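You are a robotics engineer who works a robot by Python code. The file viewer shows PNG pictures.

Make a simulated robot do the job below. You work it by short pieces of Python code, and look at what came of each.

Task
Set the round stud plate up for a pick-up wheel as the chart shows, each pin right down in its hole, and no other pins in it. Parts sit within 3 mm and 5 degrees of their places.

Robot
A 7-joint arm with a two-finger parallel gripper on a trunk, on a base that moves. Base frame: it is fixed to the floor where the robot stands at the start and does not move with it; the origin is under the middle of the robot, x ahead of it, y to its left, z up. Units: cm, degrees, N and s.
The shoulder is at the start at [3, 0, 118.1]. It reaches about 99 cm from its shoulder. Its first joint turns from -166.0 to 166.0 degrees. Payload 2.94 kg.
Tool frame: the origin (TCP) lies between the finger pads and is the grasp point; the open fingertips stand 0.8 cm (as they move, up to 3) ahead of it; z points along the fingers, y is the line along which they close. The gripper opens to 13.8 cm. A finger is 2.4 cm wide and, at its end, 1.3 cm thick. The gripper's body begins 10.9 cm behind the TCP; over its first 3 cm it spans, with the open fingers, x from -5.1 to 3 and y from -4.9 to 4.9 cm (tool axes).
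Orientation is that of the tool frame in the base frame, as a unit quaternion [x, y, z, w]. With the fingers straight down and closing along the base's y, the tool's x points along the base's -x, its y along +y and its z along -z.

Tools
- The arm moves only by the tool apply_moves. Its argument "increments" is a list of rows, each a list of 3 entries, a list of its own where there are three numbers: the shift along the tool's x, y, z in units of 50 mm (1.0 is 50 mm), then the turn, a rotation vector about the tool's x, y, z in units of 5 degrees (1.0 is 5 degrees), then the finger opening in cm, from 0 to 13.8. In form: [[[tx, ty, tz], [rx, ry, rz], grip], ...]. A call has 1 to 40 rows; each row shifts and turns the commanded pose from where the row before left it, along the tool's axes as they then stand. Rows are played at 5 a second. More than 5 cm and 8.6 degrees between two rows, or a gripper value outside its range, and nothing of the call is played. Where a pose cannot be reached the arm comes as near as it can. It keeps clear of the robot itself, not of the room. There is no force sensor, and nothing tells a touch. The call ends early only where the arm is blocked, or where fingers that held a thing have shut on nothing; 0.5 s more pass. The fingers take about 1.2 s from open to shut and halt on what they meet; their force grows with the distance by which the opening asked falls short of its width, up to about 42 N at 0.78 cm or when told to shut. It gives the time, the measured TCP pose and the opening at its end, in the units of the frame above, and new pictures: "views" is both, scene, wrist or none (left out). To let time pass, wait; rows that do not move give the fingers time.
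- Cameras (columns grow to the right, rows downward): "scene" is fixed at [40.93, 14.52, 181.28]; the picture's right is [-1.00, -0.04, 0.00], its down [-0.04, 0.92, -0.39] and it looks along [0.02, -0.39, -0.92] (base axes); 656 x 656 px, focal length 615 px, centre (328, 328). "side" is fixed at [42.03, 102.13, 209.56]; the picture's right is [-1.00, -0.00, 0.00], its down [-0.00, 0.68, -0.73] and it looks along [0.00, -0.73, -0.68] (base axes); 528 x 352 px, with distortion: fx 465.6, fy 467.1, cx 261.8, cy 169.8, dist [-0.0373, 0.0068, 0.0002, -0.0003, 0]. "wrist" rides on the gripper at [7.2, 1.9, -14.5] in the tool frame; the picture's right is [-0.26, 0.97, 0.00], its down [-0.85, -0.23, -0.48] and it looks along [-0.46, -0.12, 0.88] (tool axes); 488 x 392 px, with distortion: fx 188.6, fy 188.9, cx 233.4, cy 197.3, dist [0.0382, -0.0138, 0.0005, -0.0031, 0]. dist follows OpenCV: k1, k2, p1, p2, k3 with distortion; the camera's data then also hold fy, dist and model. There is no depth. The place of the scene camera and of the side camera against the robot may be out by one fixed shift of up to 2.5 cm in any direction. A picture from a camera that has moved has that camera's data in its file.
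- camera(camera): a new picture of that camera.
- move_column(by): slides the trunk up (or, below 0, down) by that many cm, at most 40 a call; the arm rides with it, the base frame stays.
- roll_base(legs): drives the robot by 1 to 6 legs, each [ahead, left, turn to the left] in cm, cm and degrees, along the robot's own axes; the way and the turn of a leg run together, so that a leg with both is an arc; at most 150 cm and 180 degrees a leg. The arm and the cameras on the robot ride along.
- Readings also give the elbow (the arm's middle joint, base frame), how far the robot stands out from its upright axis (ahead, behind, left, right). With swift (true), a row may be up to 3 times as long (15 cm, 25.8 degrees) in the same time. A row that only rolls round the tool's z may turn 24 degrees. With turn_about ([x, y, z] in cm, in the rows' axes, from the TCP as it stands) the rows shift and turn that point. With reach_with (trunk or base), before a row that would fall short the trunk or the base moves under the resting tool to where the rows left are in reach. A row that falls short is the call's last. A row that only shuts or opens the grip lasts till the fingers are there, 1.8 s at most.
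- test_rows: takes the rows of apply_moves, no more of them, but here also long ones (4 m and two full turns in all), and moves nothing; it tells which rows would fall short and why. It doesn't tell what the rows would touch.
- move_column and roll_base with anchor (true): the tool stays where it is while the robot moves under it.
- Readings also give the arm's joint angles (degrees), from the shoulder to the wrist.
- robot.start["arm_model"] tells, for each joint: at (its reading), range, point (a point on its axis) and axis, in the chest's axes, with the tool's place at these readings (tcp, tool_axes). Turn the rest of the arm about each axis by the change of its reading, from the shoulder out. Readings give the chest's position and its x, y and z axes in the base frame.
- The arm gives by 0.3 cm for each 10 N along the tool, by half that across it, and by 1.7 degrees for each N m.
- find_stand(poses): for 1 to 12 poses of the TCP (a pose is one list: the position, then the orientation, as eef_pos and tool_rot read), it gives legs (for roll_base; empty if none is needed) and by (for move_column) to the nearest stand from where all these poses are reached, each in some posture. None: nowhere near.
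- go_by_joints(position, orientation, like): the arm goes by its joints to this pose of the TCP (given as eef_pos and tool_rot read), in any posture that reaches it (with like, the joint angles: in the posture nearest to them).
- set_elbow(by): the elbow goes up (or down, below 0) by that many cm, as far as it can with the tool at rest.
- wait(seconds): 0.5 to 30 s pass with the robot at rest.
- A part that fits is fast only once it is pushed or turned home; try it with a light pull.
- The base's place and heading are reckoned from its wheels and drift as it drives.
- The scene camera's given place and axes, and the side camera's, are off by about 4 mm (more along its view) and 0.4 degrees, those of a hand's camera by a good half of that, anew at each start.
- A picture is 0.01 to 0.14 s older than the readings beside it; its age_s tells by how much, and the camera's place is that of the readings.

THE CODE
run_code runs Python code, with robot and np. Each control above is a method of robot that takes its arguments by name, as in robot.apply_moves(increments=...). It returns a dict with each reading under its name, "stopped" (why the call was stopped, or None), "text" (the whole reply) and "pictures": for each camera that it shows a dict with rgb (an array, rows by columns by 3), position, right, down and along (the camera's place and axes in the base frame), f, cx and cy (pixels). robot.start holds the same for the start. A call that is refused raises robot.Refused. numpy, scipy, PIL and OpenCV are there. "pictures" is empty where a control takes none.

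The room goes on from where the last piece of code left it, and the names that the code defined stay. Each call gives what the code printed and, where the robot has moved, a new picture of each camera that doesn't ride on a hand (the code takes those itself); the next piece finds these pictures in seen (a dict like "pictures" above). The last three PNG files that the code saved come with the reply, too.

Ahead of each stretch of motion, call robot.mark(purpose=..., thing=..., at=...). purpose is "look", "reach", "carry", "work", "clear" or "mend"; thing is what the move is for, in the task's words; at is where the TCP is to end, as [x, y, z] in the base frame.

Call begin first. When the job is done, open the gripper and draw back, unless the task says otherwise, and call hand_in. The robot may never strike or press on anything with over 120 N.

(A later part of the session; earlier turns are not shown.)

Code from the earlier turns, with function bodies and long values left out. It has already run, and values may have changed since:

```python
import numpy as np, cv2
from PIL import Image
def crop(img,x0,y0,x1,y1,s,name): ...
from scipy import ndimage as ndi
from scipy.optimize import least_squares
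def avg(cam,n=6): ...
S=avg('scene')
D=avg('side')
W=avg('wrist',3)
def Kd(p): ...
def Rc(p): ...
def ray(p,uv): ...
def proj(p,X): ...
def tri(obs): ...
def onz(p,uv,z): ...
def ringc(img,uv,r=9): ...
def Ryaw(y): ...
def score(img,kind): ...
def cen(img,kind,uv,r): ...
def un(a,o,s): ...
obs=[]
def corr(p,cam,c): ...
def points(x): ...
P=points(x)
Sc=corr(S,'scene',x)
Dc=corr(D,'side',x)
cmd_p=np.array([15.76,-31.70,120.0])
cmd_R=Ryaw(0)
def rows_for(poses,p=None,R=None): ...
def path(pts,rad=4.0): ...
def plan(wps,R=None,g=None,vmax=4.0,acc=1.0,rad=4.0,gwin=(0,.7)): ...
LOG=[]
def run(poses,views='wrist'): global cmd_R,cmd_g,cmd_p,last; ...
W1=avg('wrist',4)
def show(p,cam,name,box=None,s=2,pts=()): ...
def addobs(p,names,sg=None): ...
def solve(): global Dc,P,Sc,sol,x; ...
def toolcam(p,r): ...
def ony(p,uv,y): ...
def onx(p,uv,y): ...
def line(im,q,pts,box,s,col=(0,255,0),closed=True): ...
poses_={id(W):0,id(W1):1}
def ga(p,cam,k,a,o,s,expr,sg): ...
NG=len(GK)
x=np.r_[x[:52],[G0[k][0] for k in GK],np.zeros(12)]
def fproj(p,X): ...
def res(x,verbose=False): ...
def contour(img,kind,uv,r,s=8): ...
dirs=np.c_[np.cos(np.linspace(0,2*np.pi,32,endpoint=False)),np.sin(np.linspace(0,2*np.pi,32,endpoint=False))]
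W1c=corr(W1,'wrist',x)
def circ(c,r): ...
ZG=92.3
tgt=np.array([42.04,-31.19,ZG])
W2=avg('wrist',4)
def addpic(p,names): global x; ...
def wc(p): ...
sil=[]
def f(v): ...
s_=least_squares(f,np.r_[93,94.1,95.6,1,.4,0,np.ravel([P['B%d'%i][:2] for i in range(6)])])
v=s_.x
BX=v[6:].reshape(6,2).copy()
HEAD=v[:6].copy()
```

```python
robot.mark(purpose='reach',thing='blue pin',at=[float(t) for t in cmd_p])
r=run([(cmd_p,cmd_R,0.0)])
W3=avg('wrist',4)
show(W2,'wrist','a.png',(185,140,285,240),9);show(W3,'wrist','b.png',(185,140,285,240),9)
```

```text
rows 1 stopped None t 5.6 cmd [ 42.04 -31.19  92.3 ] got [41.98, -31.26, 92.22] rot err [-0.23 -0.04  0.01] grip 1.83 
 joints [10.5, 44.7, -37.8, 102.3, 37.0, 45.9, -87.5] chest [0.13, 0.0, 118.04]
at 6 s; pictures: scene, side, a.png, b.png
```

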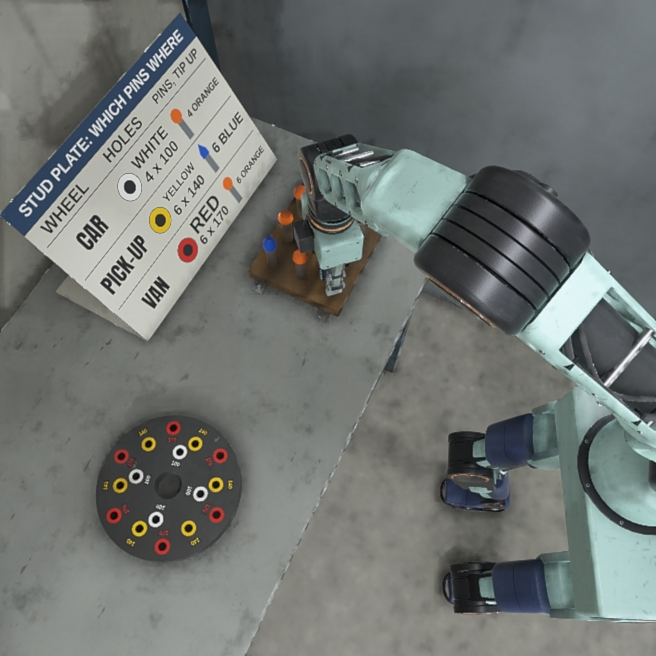

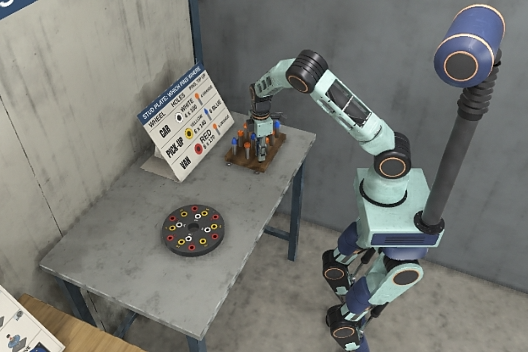

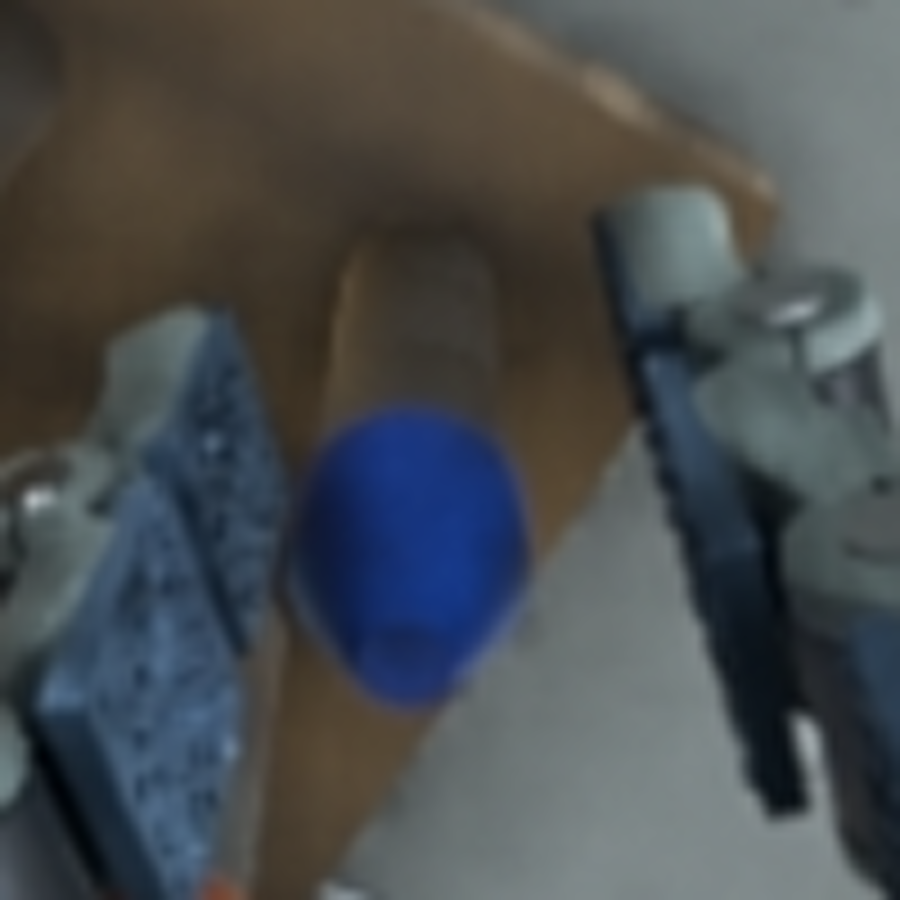

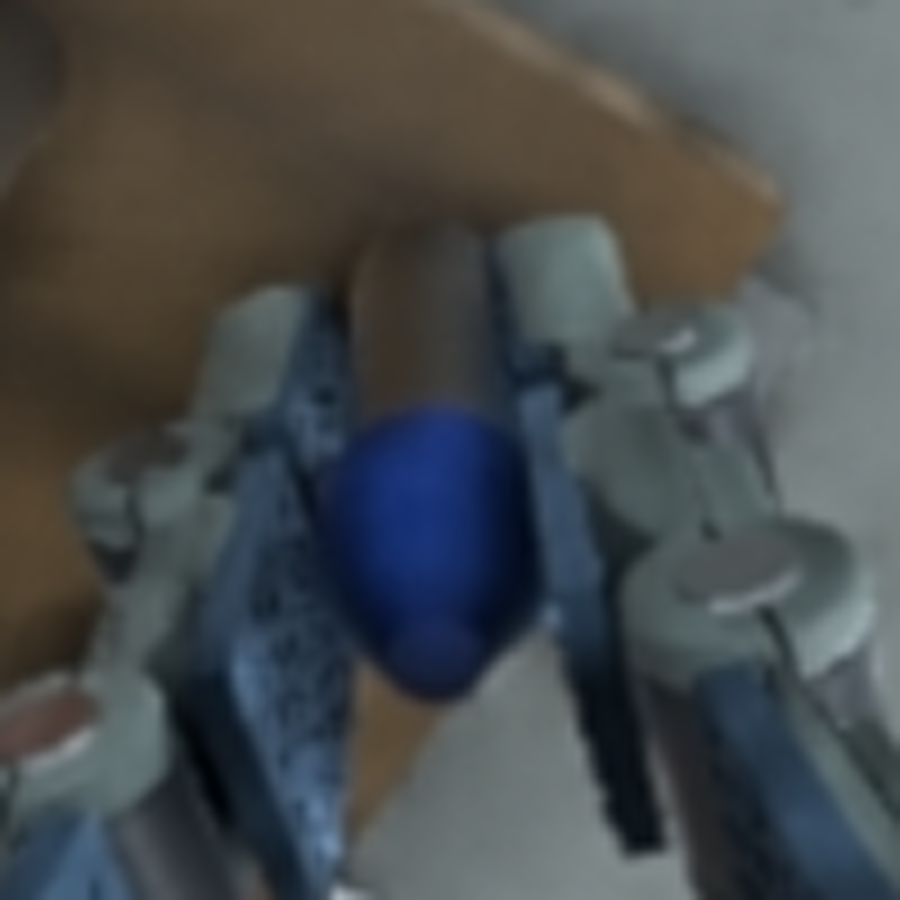

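```python
tgt=np.r_[P['Y5'][:2]-[.05,0],97.0]
robot.mark(purpose='carry',thing='blue pin',at=[float(t) for t in tgt])
r=run(plan([np.r_[cmd_p[:2],102],np.r_[tgt[:2],102],tgt],vmax=4,acc=.7,rad=[(5.5,6),(8,4)]))
W4=avg('wrist',4);S4=avg('scene',4);D4=avg('side',6)
show(W4,'wrist','a.png',(130,60,350,290),5,pts=list(P.values()))
def around(p,cam,X,n,s,name,gam=.7):
    u=proj(corr(p,cam,x),X).astype(int);box=(u[0]-n,u[1]-n,u[0]+n,u[1]+n)
    im=cv2.resize(p['rgb'][box[1]:box[3],box[0]:box[2]],None,fx=s,fy=s,interpolation=cv2.INTER_CUBIC);im=(255*(im/255.)**gam).astype(np.uint8)
    Image.fromarray(im).save(name);print(name,box,s);return im,box
around(S4,'scene',tgt-[0,0,5],45,10,'b.png');around(D4,'side',tgt-[0,0,5],30,15,'c.png');
```

```text
rows 20 stopped None t 10.0 cmd [71.5   2.34 97.  ] got [71.45, 2.35, 96.94] rot err [-0.11 -0.02  0.01] grip 1.83 
 joints [-14.0, 67.8, -36.0, 41.7, 33.9, 77.3, -30.1] chest [0.1, -0.02, 117.94]
b.png (np.int64(65), np.int64(434), np.int64(155), np.int64(524)) 10
c.png (np.int64(140), np.int64(188), np.int64(200), np.int64(248)) 15
at 10 s; pictures: scene, side, a.png, b.png, c.png
```

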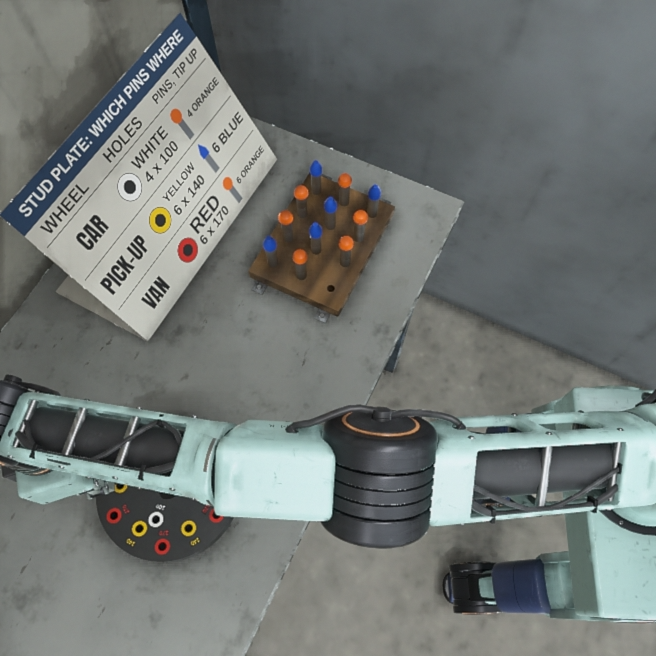

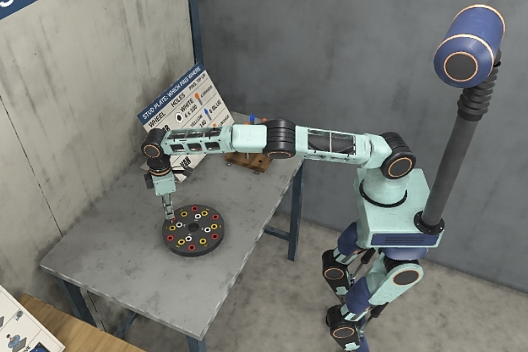

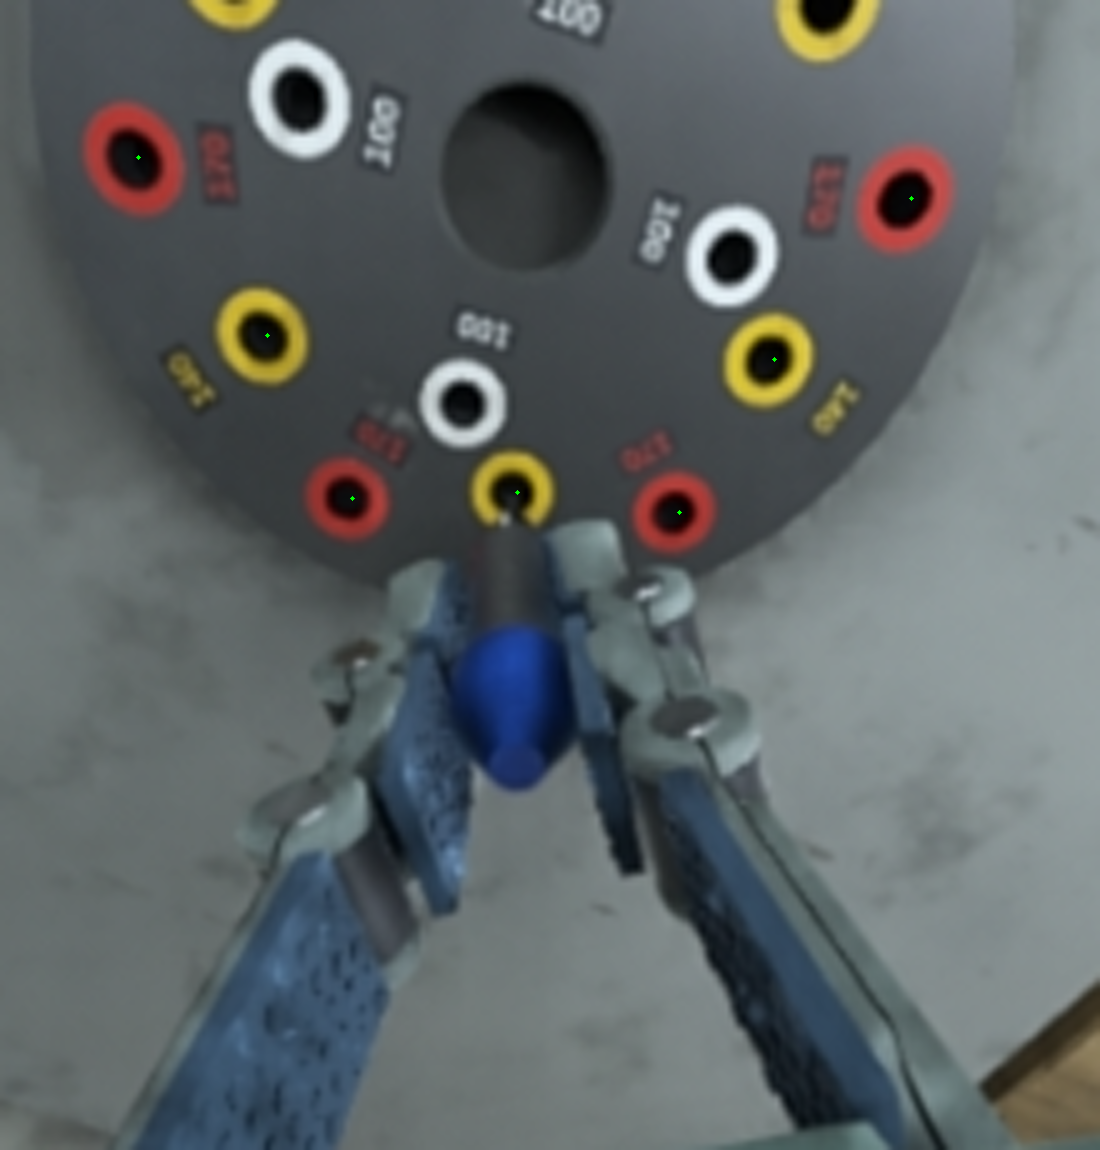

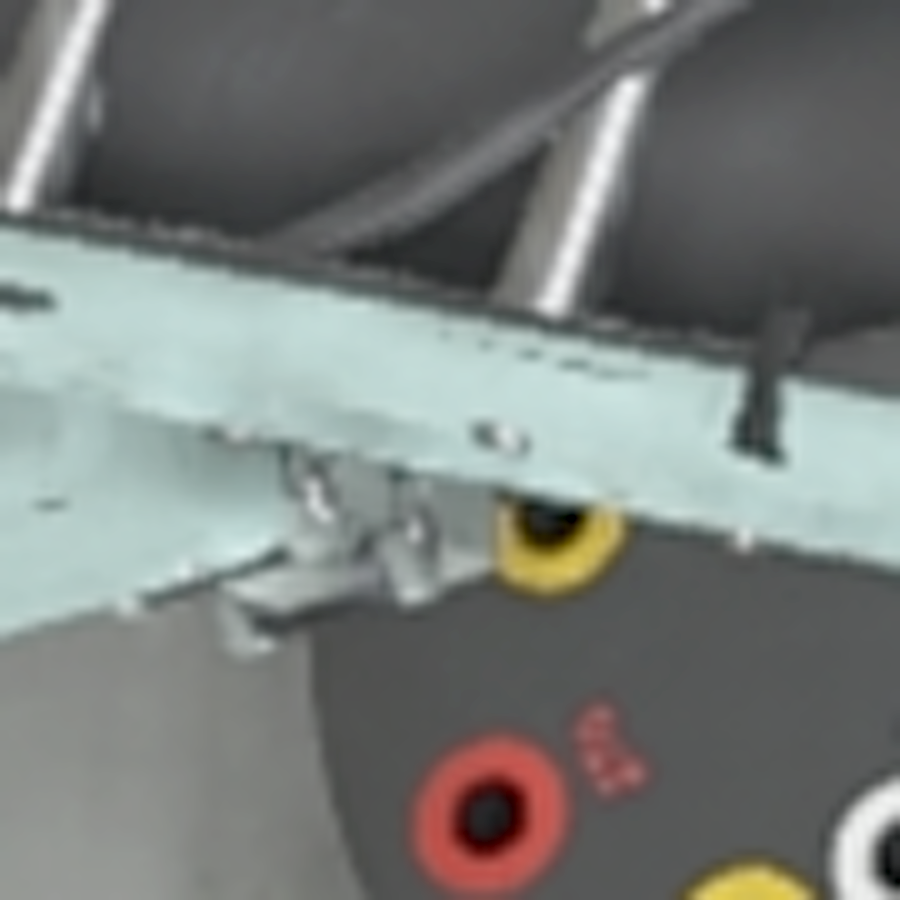

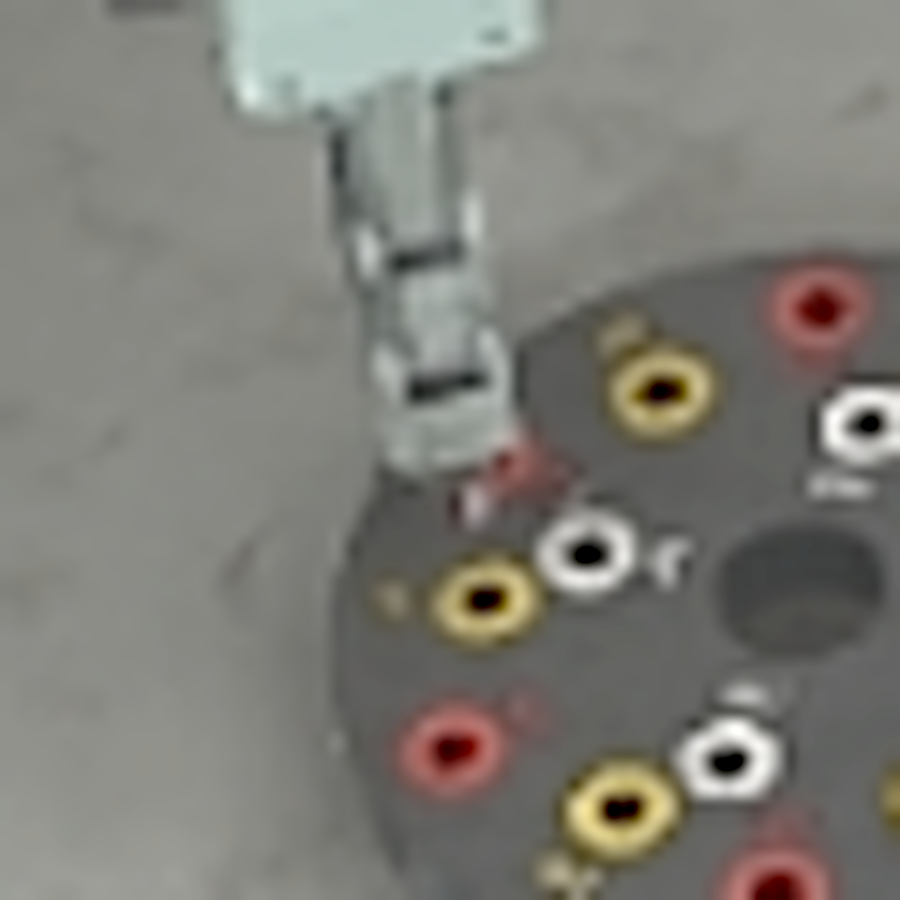

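```python
addpic(W4,'Y0 Y1 Y2 Y3 Y4 R0 R1 R2 R3 R4 R5')
print(x[52+NG:].reshape(-1,6))
print('Y5',P['Y5'])
def darkc(img,uv,r):
    g=img.astype(float).mean(2);c=np.array(uv,float);yy,xx=np.mgrid[:g.shape[0],:g.shape[1]]
    for i in range(6):
        d2=(xx-c[0])**2+(yy-c[1])**2;bg=np.median(g[(d2>r*r)&(d2<(r+2)**2)]);lo=g[d2<r*r].min()
        m=(d2<r*r)*np.clip(((bg-g)/(bg-lo)-.2)/.5,0,1);c=np.array([(m*xx).sum(),(m*yy).sum()])/m.sum()
    return c,np.sqrt(m.sum()/np.pi)
c,rr=darkc(S4['rgb'],(331,288),6);print('rack hole',onz(Sc,c,87.4),rr/614.6*103)
q3=corr(W3,'wrist',x);q4=wc(W4)
box=(200,140,265,225);s=13
def zoom(p,box,s,gam=.6):
    im=cv2.resize(p['rgb'][box[1]:box[3],box[0]:box[2]],None,fx=s,fy=s,interpolation=cv2.INTER_CUBIC);return (255*(im/255.)**gam).astype(np.uint8)
im=zoom(W4,box,s);Image.fromarray(im).save('b.png')
dz=97-ZG
for z,r_ in [(87.46,.55),(87.46,1.1),(87.4+dz,.8),(87.4+dz-1.8,.5),(HEAD[0]+dz,1),(HEAD[1]+dz,1),(HEAD[2]+dz,.45)]: line(im,q4,circ([*P['Y5'][:2],z],r_),box,s)
Image.fromarray(im).save('a.png')
def fithead(p,q,c0,dz):
    h=(contour(p['rgb'],'b',fproj(q,np.r_[c0,93.7+dz]),24)@dirs.T).max(0)
    def f(c):
        X=np.vstack([circ([*c,z+dz],r) for z,r in [(HEAD[0],HEAD[3]),(HEAD[1],HEAD[3]),(HEAD[2],HEAD[4])]]);return (fproj(q,X)@dirs.T).max(0)+HEAD[5]-h
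    s=least_squares(f,c0);return s.x,s.fun.std()
print('head',fithead(W4,q4,P['Y5'][:2],dz))
print('cam in tool',cmd_R.inv().apply(q4['position']-cmd_p),cmd_R.inv().apply(wc(W2)['position']-LOG[1][0]))
```

```text
Y0 [-1.05 -0.07]; Y1 [-0.95  0.26]; Y2 [-1.33  4.11]; Y3 [-1.46  0.43]; Y4 [-1.25  0.06]; R0 [-0.9   0.11]; R1 [-0.38  8.49]; R2 [-2.09  5.71]; R3 [-1.31  0.26]; R4 [-1.08 -0.14]; R5 [-0.93  0.1 ]; 
cost 299.7555963707893 335
wrist [ 0.06  0.14  0.21  0.24 -0.03  0.02] shift [-0.49  1.41 -1.64] plate [ 64.61   1.93  87.11 -57.1    1.01  93.6   93.61]
sd [0.04 0.07 0.13 0.08 0.07 0.07 0.28 0.28 0.38 0.06 0.05 0.14 0.08 0.   0.16 0.15 0.09 0.1 ]
[[ 0.05  0.08 -0.04 -0.12  0.08 -0.02]
 [-0.08 -0.07  0.05  0.02 -0.07  0.05]
 [-0.02 -0.06  0.05  0.03 -0.04 -0.01]
 [ 0.05  0.06 -0.06  0.11  0.02 -0.01]]
Y5 [71.65  2.28 87.11]
rack hole [ 42.07 -31.35  87.4 ] 0.5955899775102127
head (array([71.66,  2.37]), np.float64(1.2465722235803893))
cam in tool [  6.75   2.   -14.38] [  6.95   1.98 -14.18]
at 10 s; pictures: b.png, a.png
```

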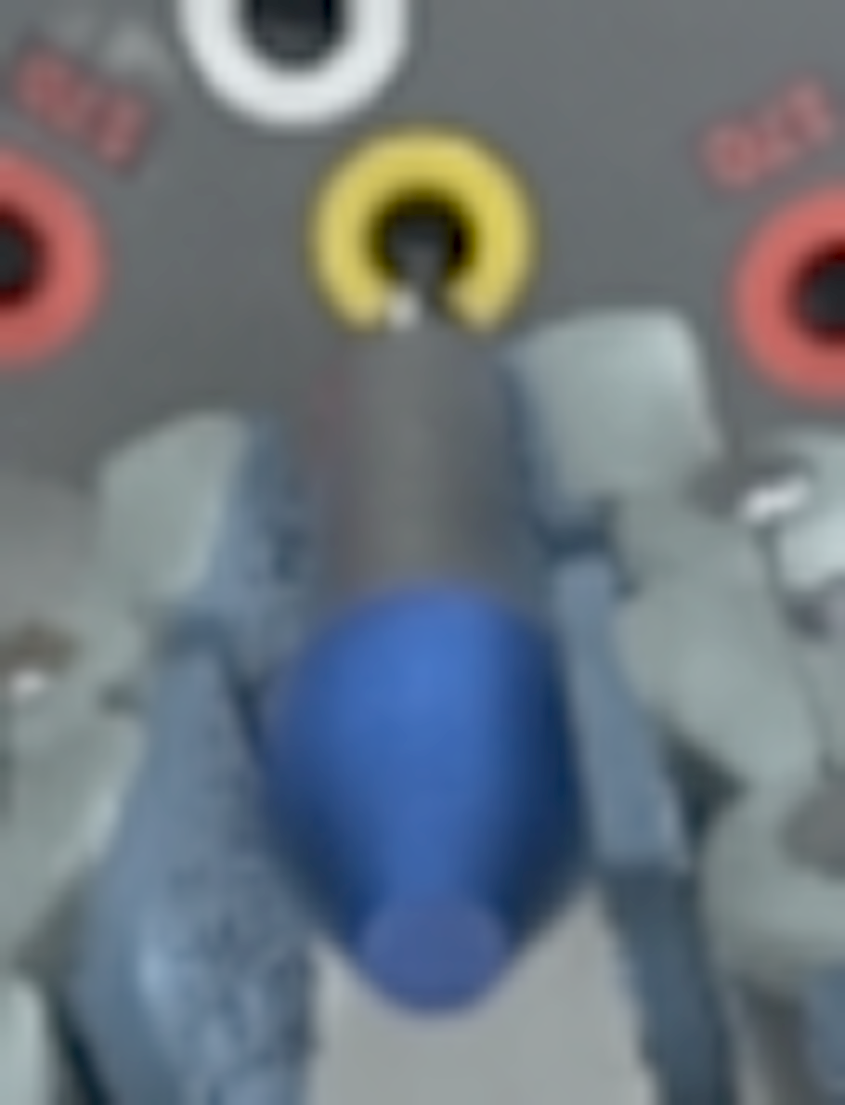

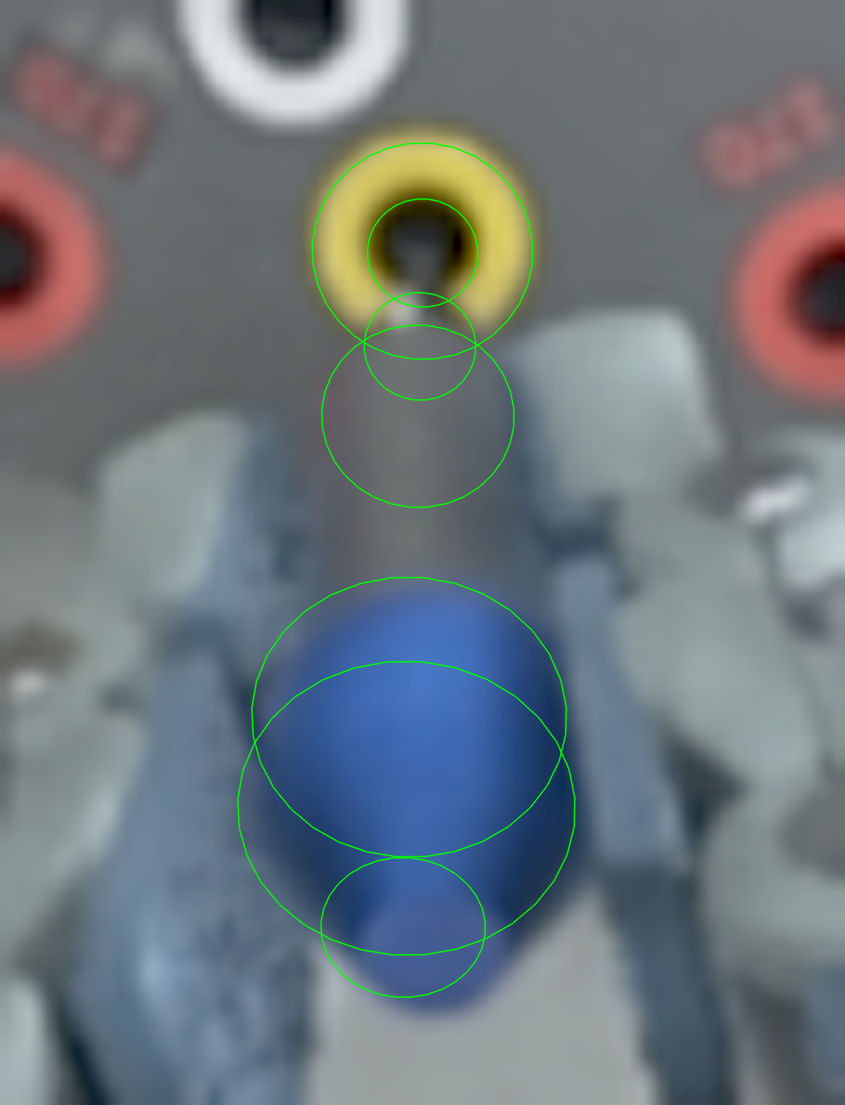

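```python
obs=[o for o in obs if not(o[0] is W4 and o[2] in('Y2','R1','R2'))];solve()
print(x[52+NG:].reshape(-1,6));print('Y5',P['Y5'])
q4=wc(W4)
im=zoom(W4,box,s)
for z,r_ in [(P['Y5'][2],.55),(P['Y5'][2],1.1),(87.4+dz,.8),(87.4+dz-1.8,.5),(HEAD[0]+dz,1),(HEAD[1]+dz,1),(HEAD[2]+dz,.45)]: line(im,q4,circ([*P['Y5'][:2],z],r_),box,s)
Image.fromarray(im).save('a.png')
im2=zoom(W2,box,s);q2=wc(W2)
for z,r_ in [(87.4,.8),(HEAD[0],1),(HEAD[1],1),(HEAD[2],.45)]: line(im2,q2,circ([*BX[5],z],r_),box,s)
Image.fromarray(np.hstack([im2,zoom(W3,box,s)])).save('b.png')
print('cam in tool',cmd_R.inv().apply(q4['position']-cmd_p),cmd_R.inv().apply(wc(W2)['position']-LOG[1][0]),cmd_R.inv().apply(wc(W1)['position']-LOG[0][0]))
print('rack hole',onz(Sc,c,87.4),P['B5'])
```

```text
cost 41.00790534406238 329
wrist [ 0.03  0.03  0.17 -0.13  0.09  0.02] shift [-0.5   1.21 -1.67] plate [ 64.58   1.93  87.43 -57.11   1.    93.74  93.75]
sd [0.04 0.07 0.13 0.08 0.07 0.07 0.28 0.28 0.38 0.06 0.05 0.14 0.08 0.   0.16 0.15 0.09 0.1 ]
[[ 0.05  0.02 -0.02 -0.04  0.07 -0.02]
 [-0.08 -0.05  0.02  0.02 -0.06  0.04]
 [-0.    0.02  0.02  0.01 -0.03 -0.02]
 [ 0.04  0.01 -0.02 -0.    0.03 -0.  ]]
Y5 [71.57  2.28 87.43]
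cam in tool [  6.89   1.99 -14.29] [  7.02   1.98 -14.21] [  6.99   1.97 -14.3 ]
rack hole [ 42.09 -31.37  87.4 ] [ 42.03 -31.25  93.74]
at 10 s; pictures: a.png, b.png
```

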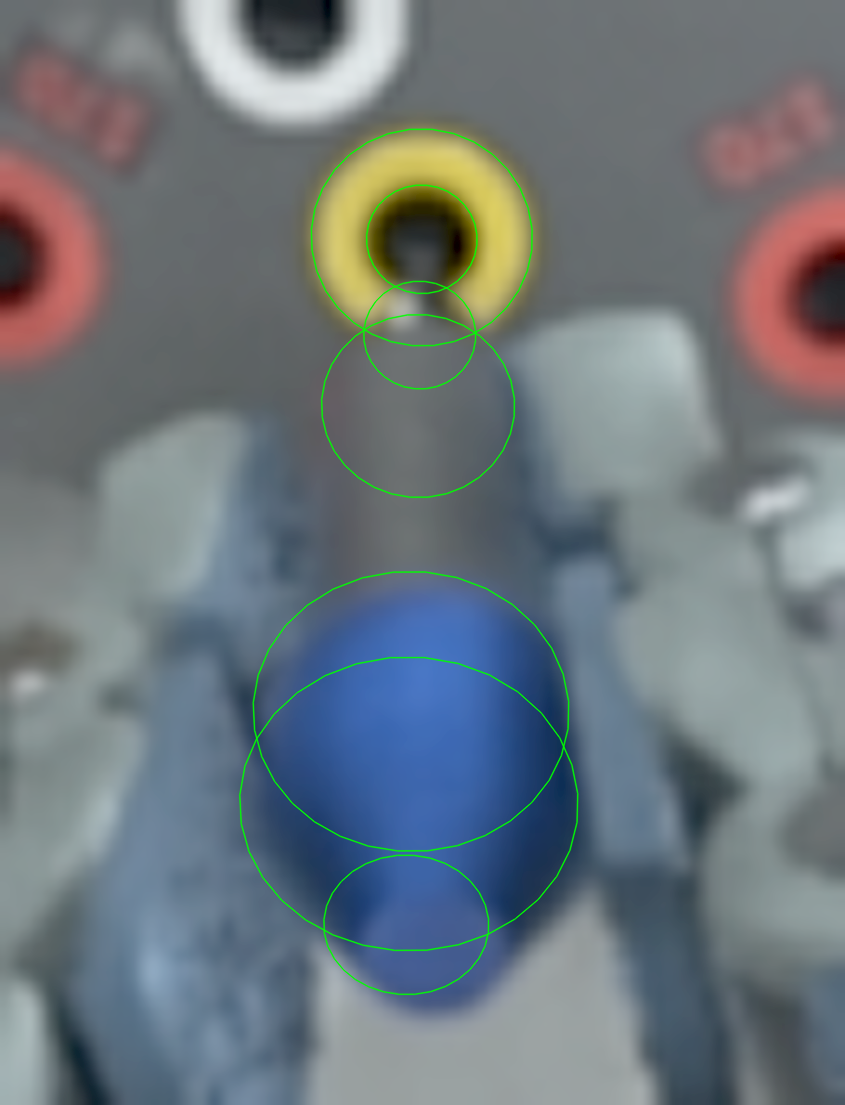

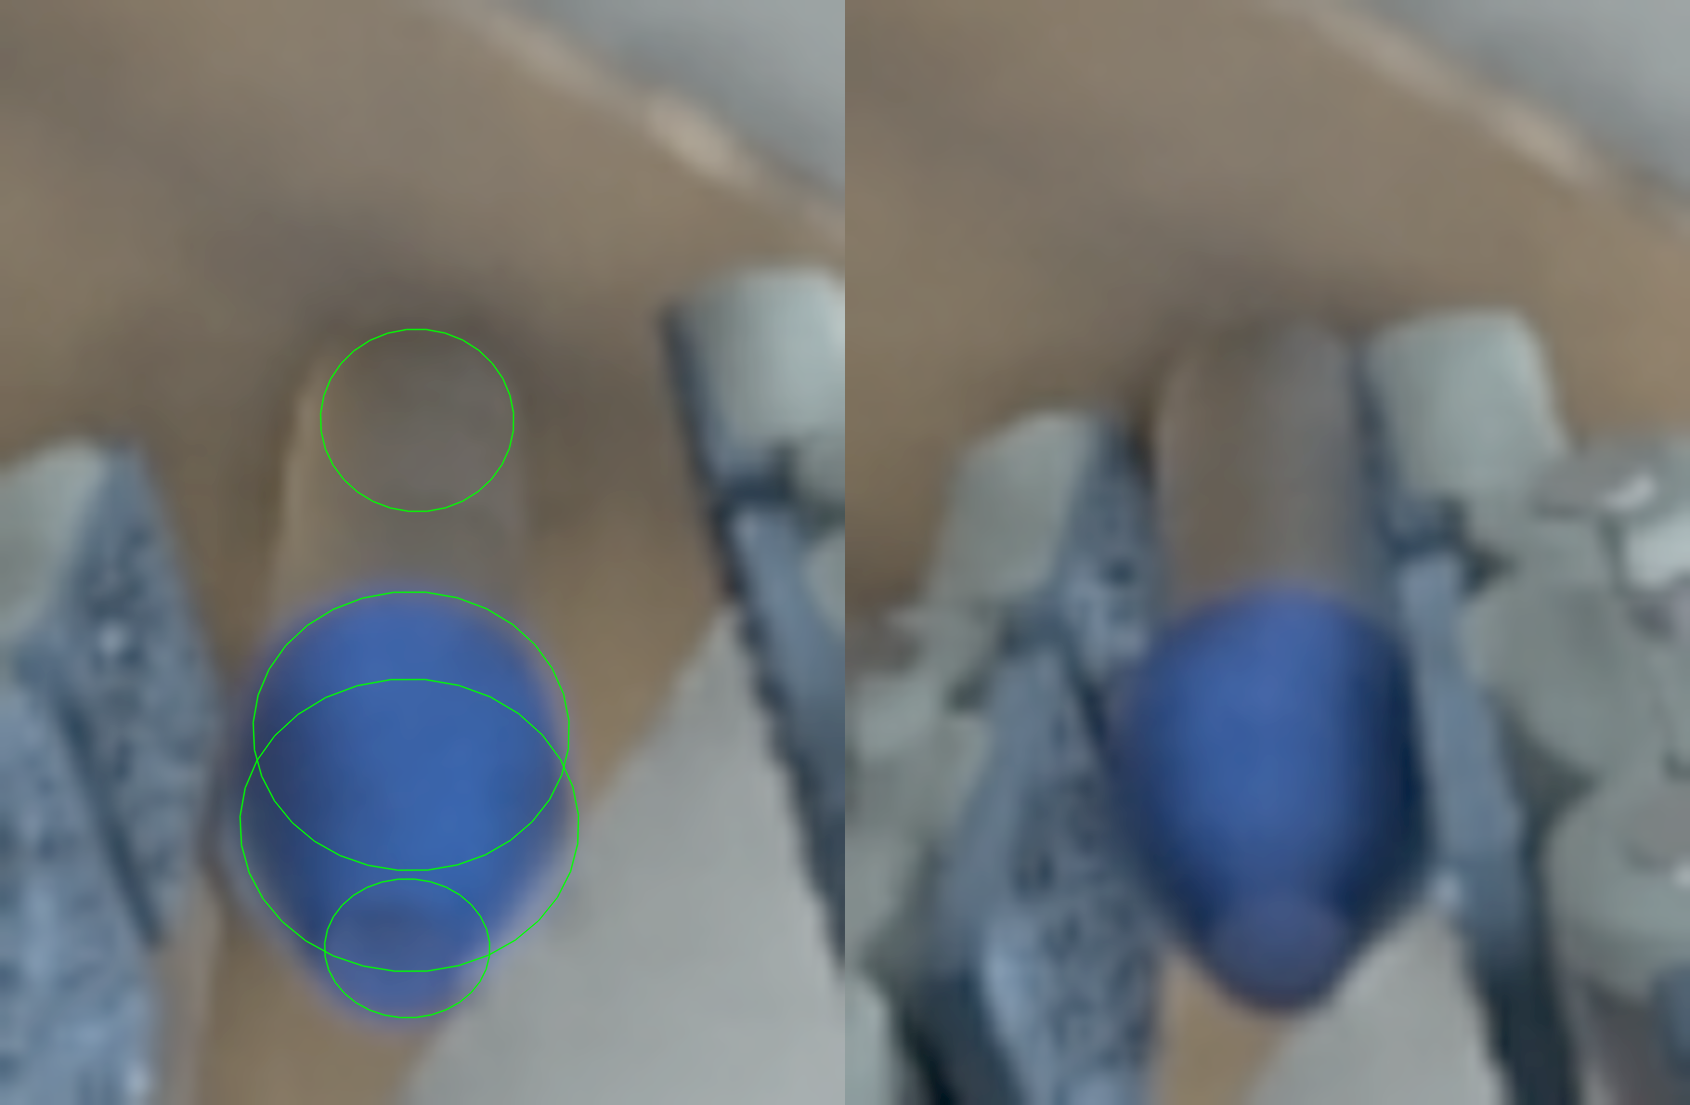

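```python
tgt=np.array([71.52,2.35,92.25])
robot.mark(purpose='carry',thing='blue pin',at=[float(t) for t in tgt])
r=run(plan([tgt],vmax=.7,acc=.5))
W5=avg('wrist',4)
Image.fromarray(np.hstack([zoom(W4,box,s),zoom(W5,box,s)])).save('b.png')
show(W5,'wrist','a.png',(130,60,350,290),5,pts=list(P.values()))
```

```text
rows 8 stopped None t 11.8 cmd [71.52  2.35 92.25] got [71.49, 2.32, 92.25] rot err [0.   0.   0.01] grip 1.83 
 joints [-14.0, 70.8, -34.6, 43.6, 34.1, 72.6, -30.7] chest [0.08, -0.02, 117.94]
at 12 s; pictures: scene, side, b.png, a.png
```

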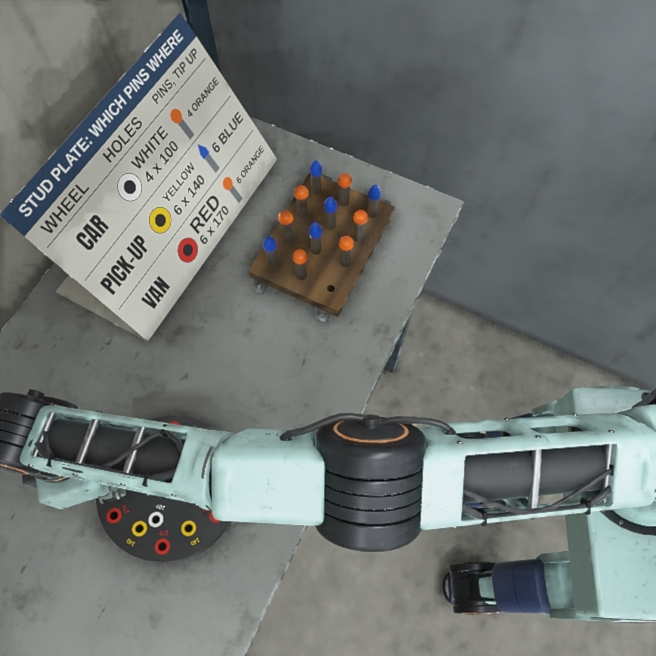

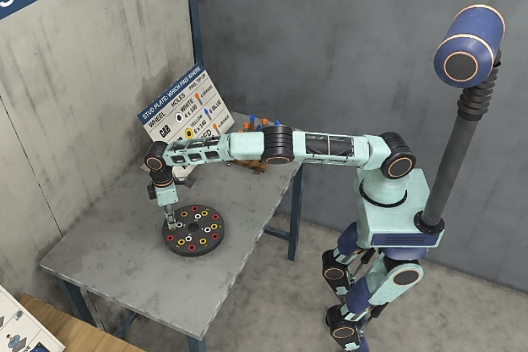

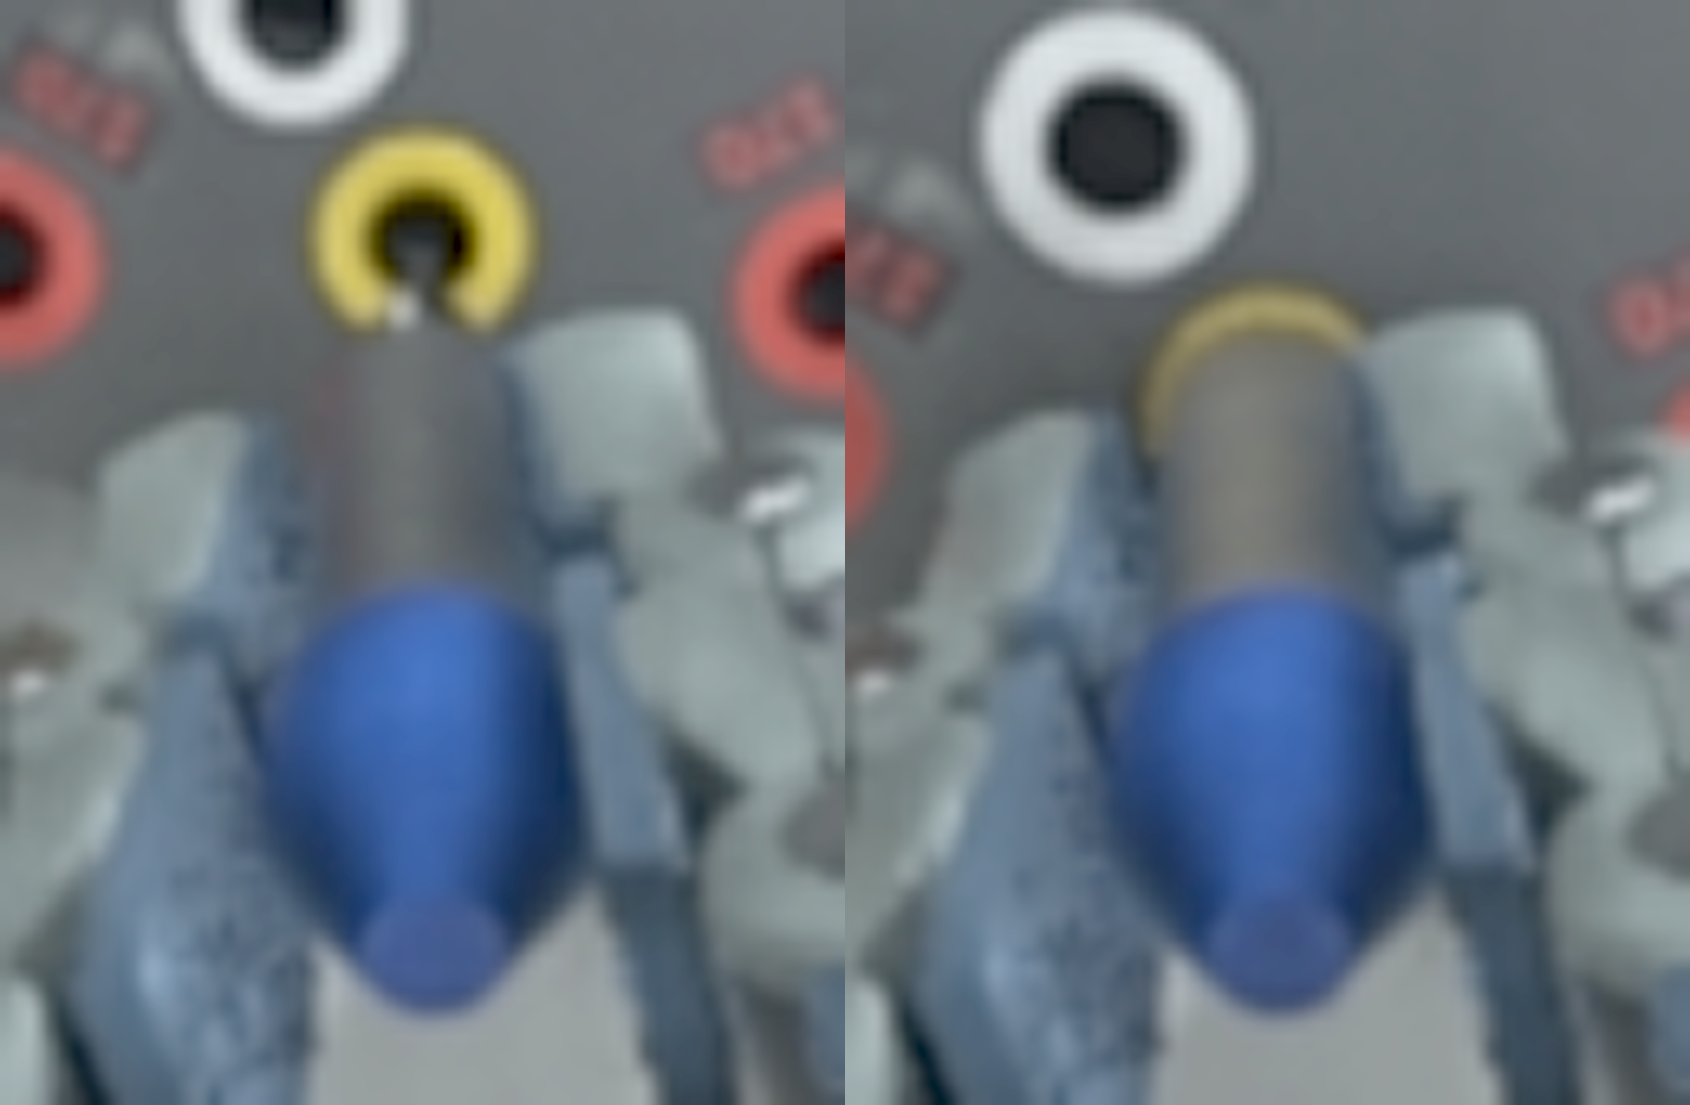

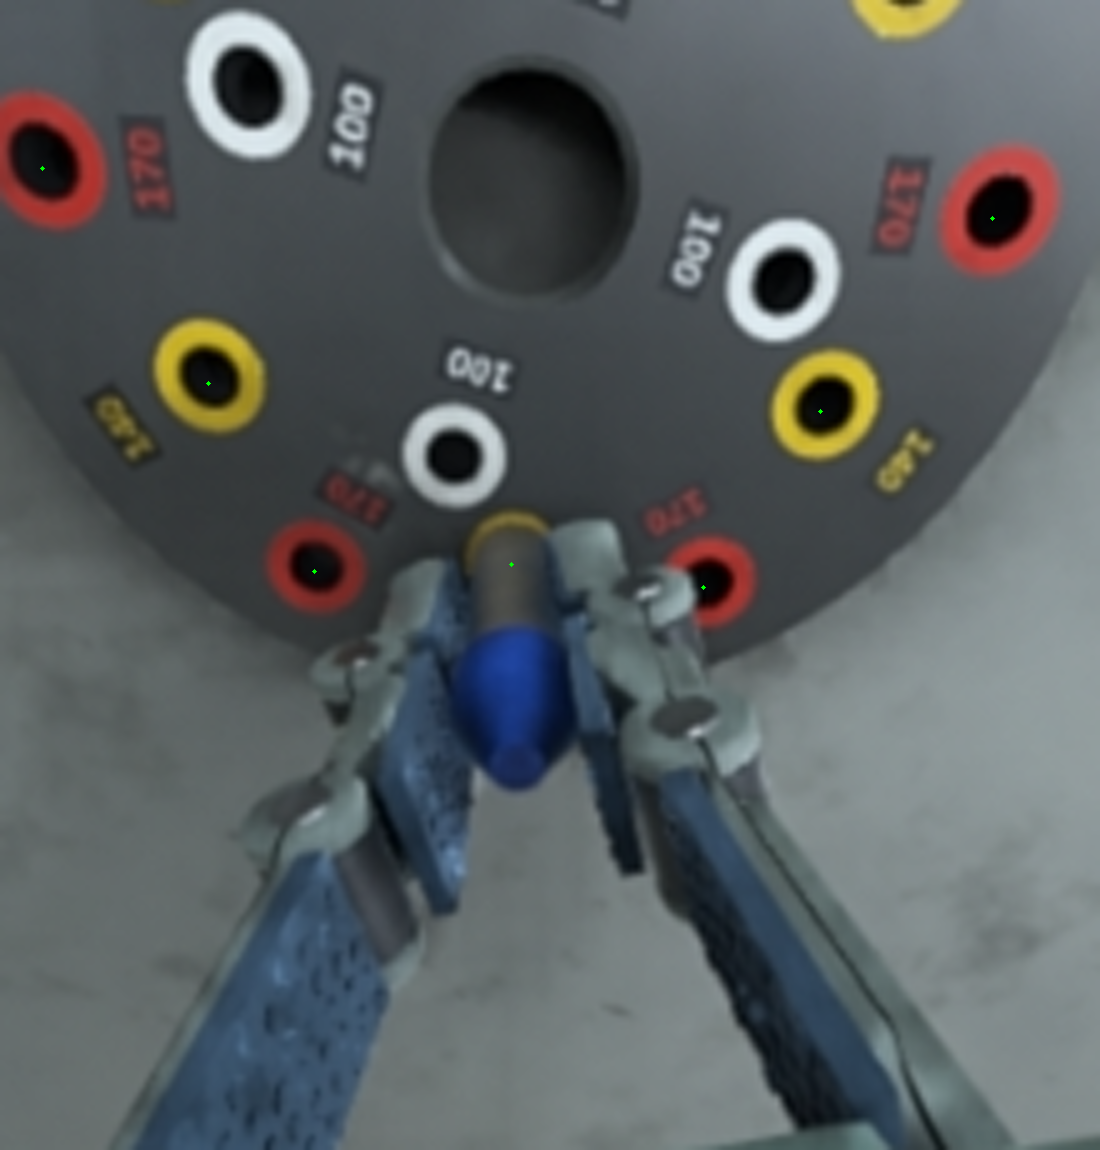

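```python
def rings(p,names):
    q=corr(p,'wrist',x);o={}
    for n in names:
        d=(P[n]-q['position'])@q['along'];o[n]=cen(p['rgb'],n[0].lower(),fproj(q,P[n]),188.6/d*1.6)
    return o
def campos(p,names):
    o=rings(p,names);q=corr(p,'wrist',x)
    def f(c):
        q['position']=c;return np.concatenate([fproj(q,P[n])-o[n] for n in names])
    return least_squares(f,q['position'].copy()).x
np.set_printoptions(precision=3)
NM=['Y0','Y4','R0','R3','R5']
c5=campos(W5,NM)
tgt=cmd_p-[0,0,.55]
robot.mark(purpose='work',thing='blue pin',at=[float(t) for t in tgt])
r=run(plan([tgt],vmax=.3,acc=.4))
W6=avg('wrist',4);c6=campos(W6,NM);print(c5,c6-c5)
Image.fromarray(np.hstack([zoom(W5,box,s),zoom(W6,box,s)])).save('b.png')
```

```text
rows 2 stopped None t 12.4 cmd [71.52  2.35 91.7 ] got [71.49, 2.32, 92.2] rot err [-0.092 -0.133  0.007] grip 1.83 
 joints [-13.9, 70.9, -34.5, 43.5, 34.1, 72.5, -30.7] chest [-0.07, -0.05, 118.14]
[ 64.288   1.674 106.671] [-0.069 -0.022 -0.137]
at 12 s; pictures: scene, side, b.png
```

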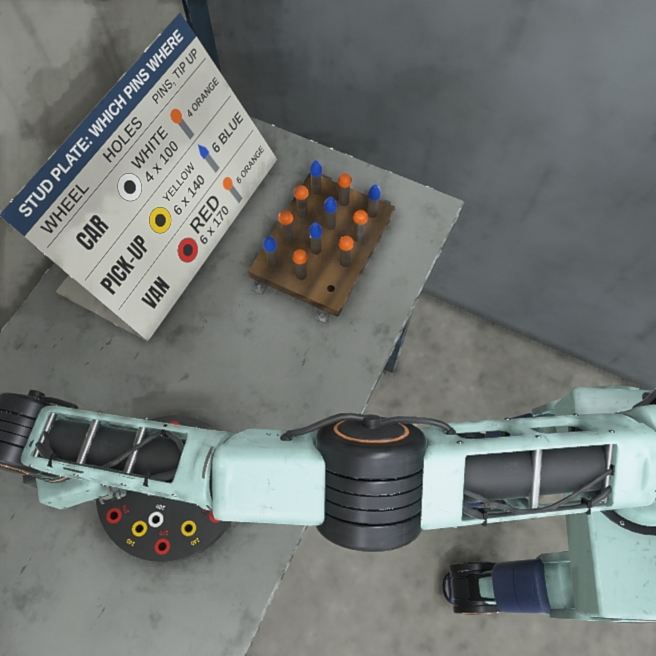

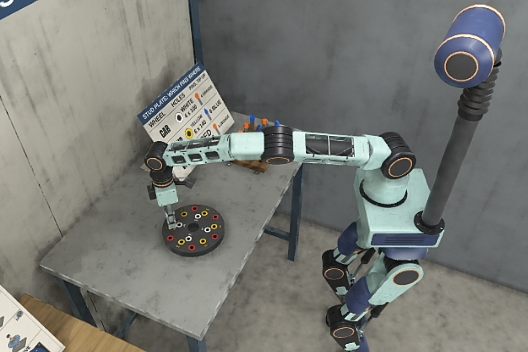

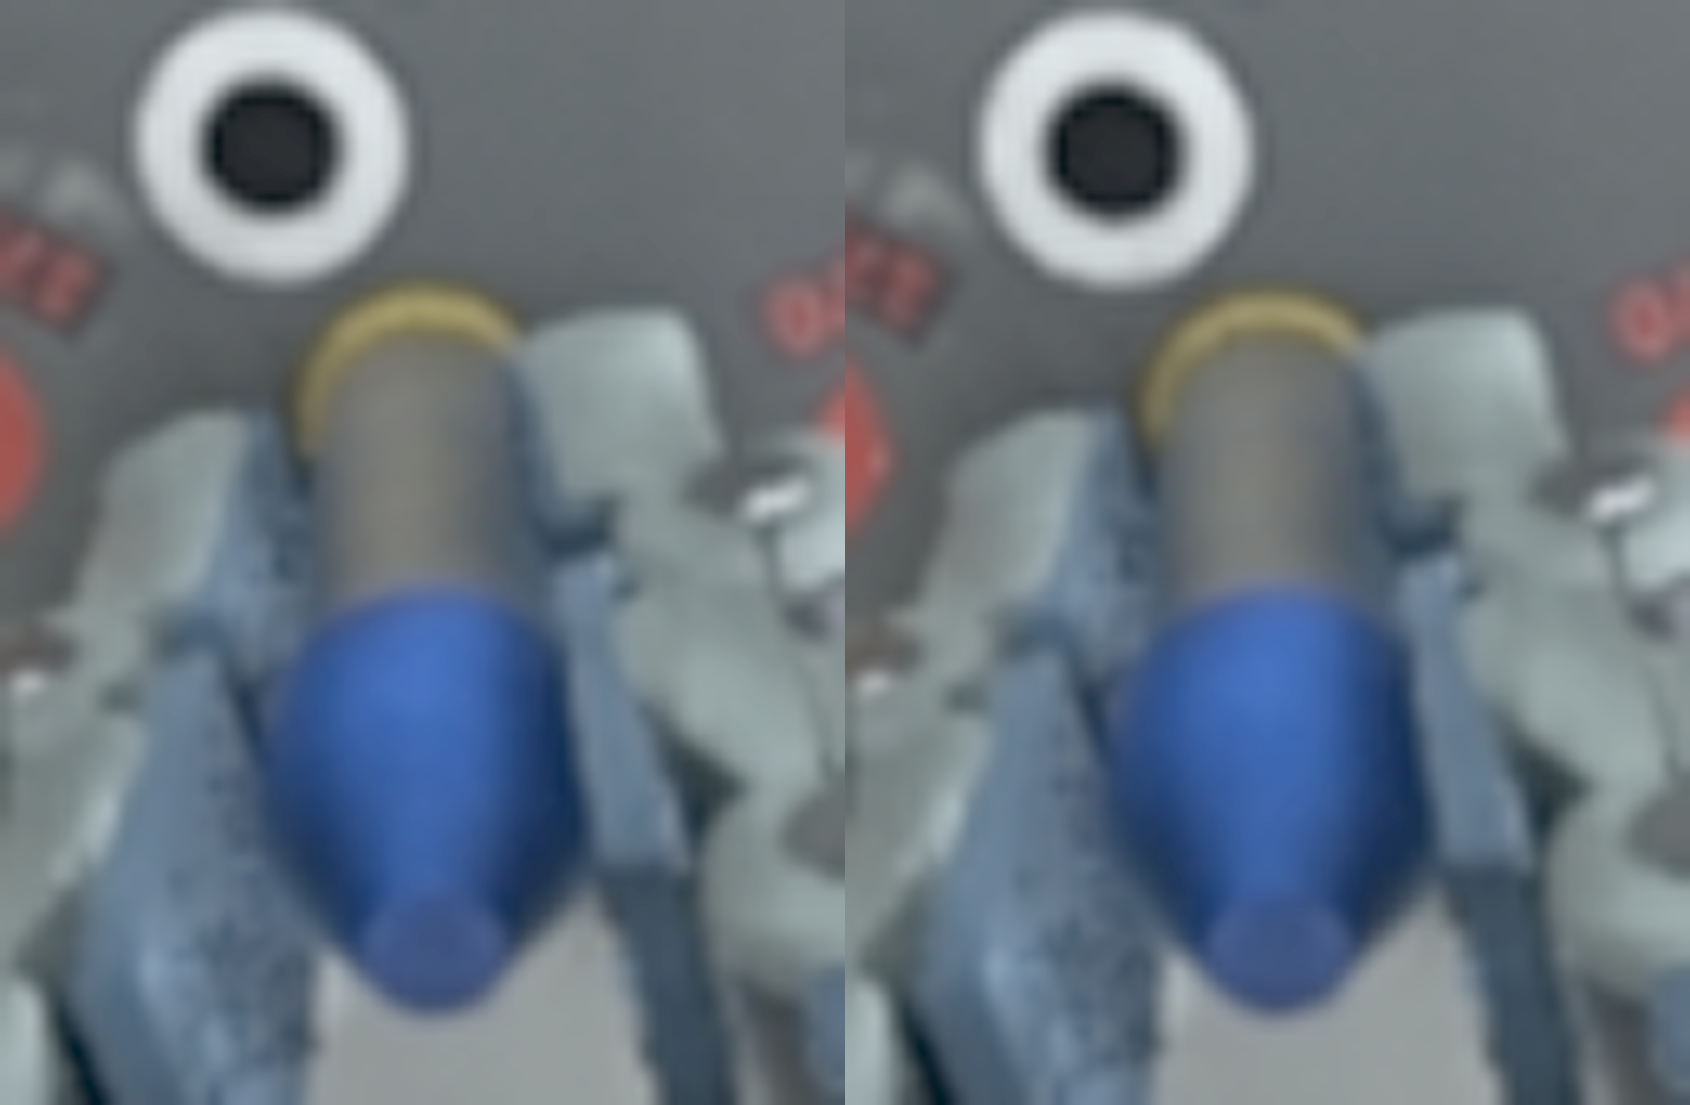

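```python
tgt=np.r_[cmd_p[:2],92.40]
robot.mark(purpose='work',thing='blue pin',at=[float(t) for t in tgt])
r=run(plan([tgt],vmax=.4,acc=.5))
W7=avg('wrist',4);c7=campos(W7,NM);print(c7-c5,c7-c6)
Image.fromarray(np.hstack([zoom(W6,box,s),zoom(W7,box,s)])).save('b.png')
```

```text
rows 3 stopped None t 13.4 cmd [71.52  2.35 92.4 ] got [71.49, 2.31, 92.31] rot err [-0.113 -0.02   0.007] grip 1.83 
 joints [-14.0, 70.7, -34.5, 43.6, 34.0, 72.6, -30.7] chest [0.05, -0.06, 118.04]
[-0.027  0.095  0.002] [0.043 0.117 0.139]
at 13 s; pictures: scene, side, b.png
```

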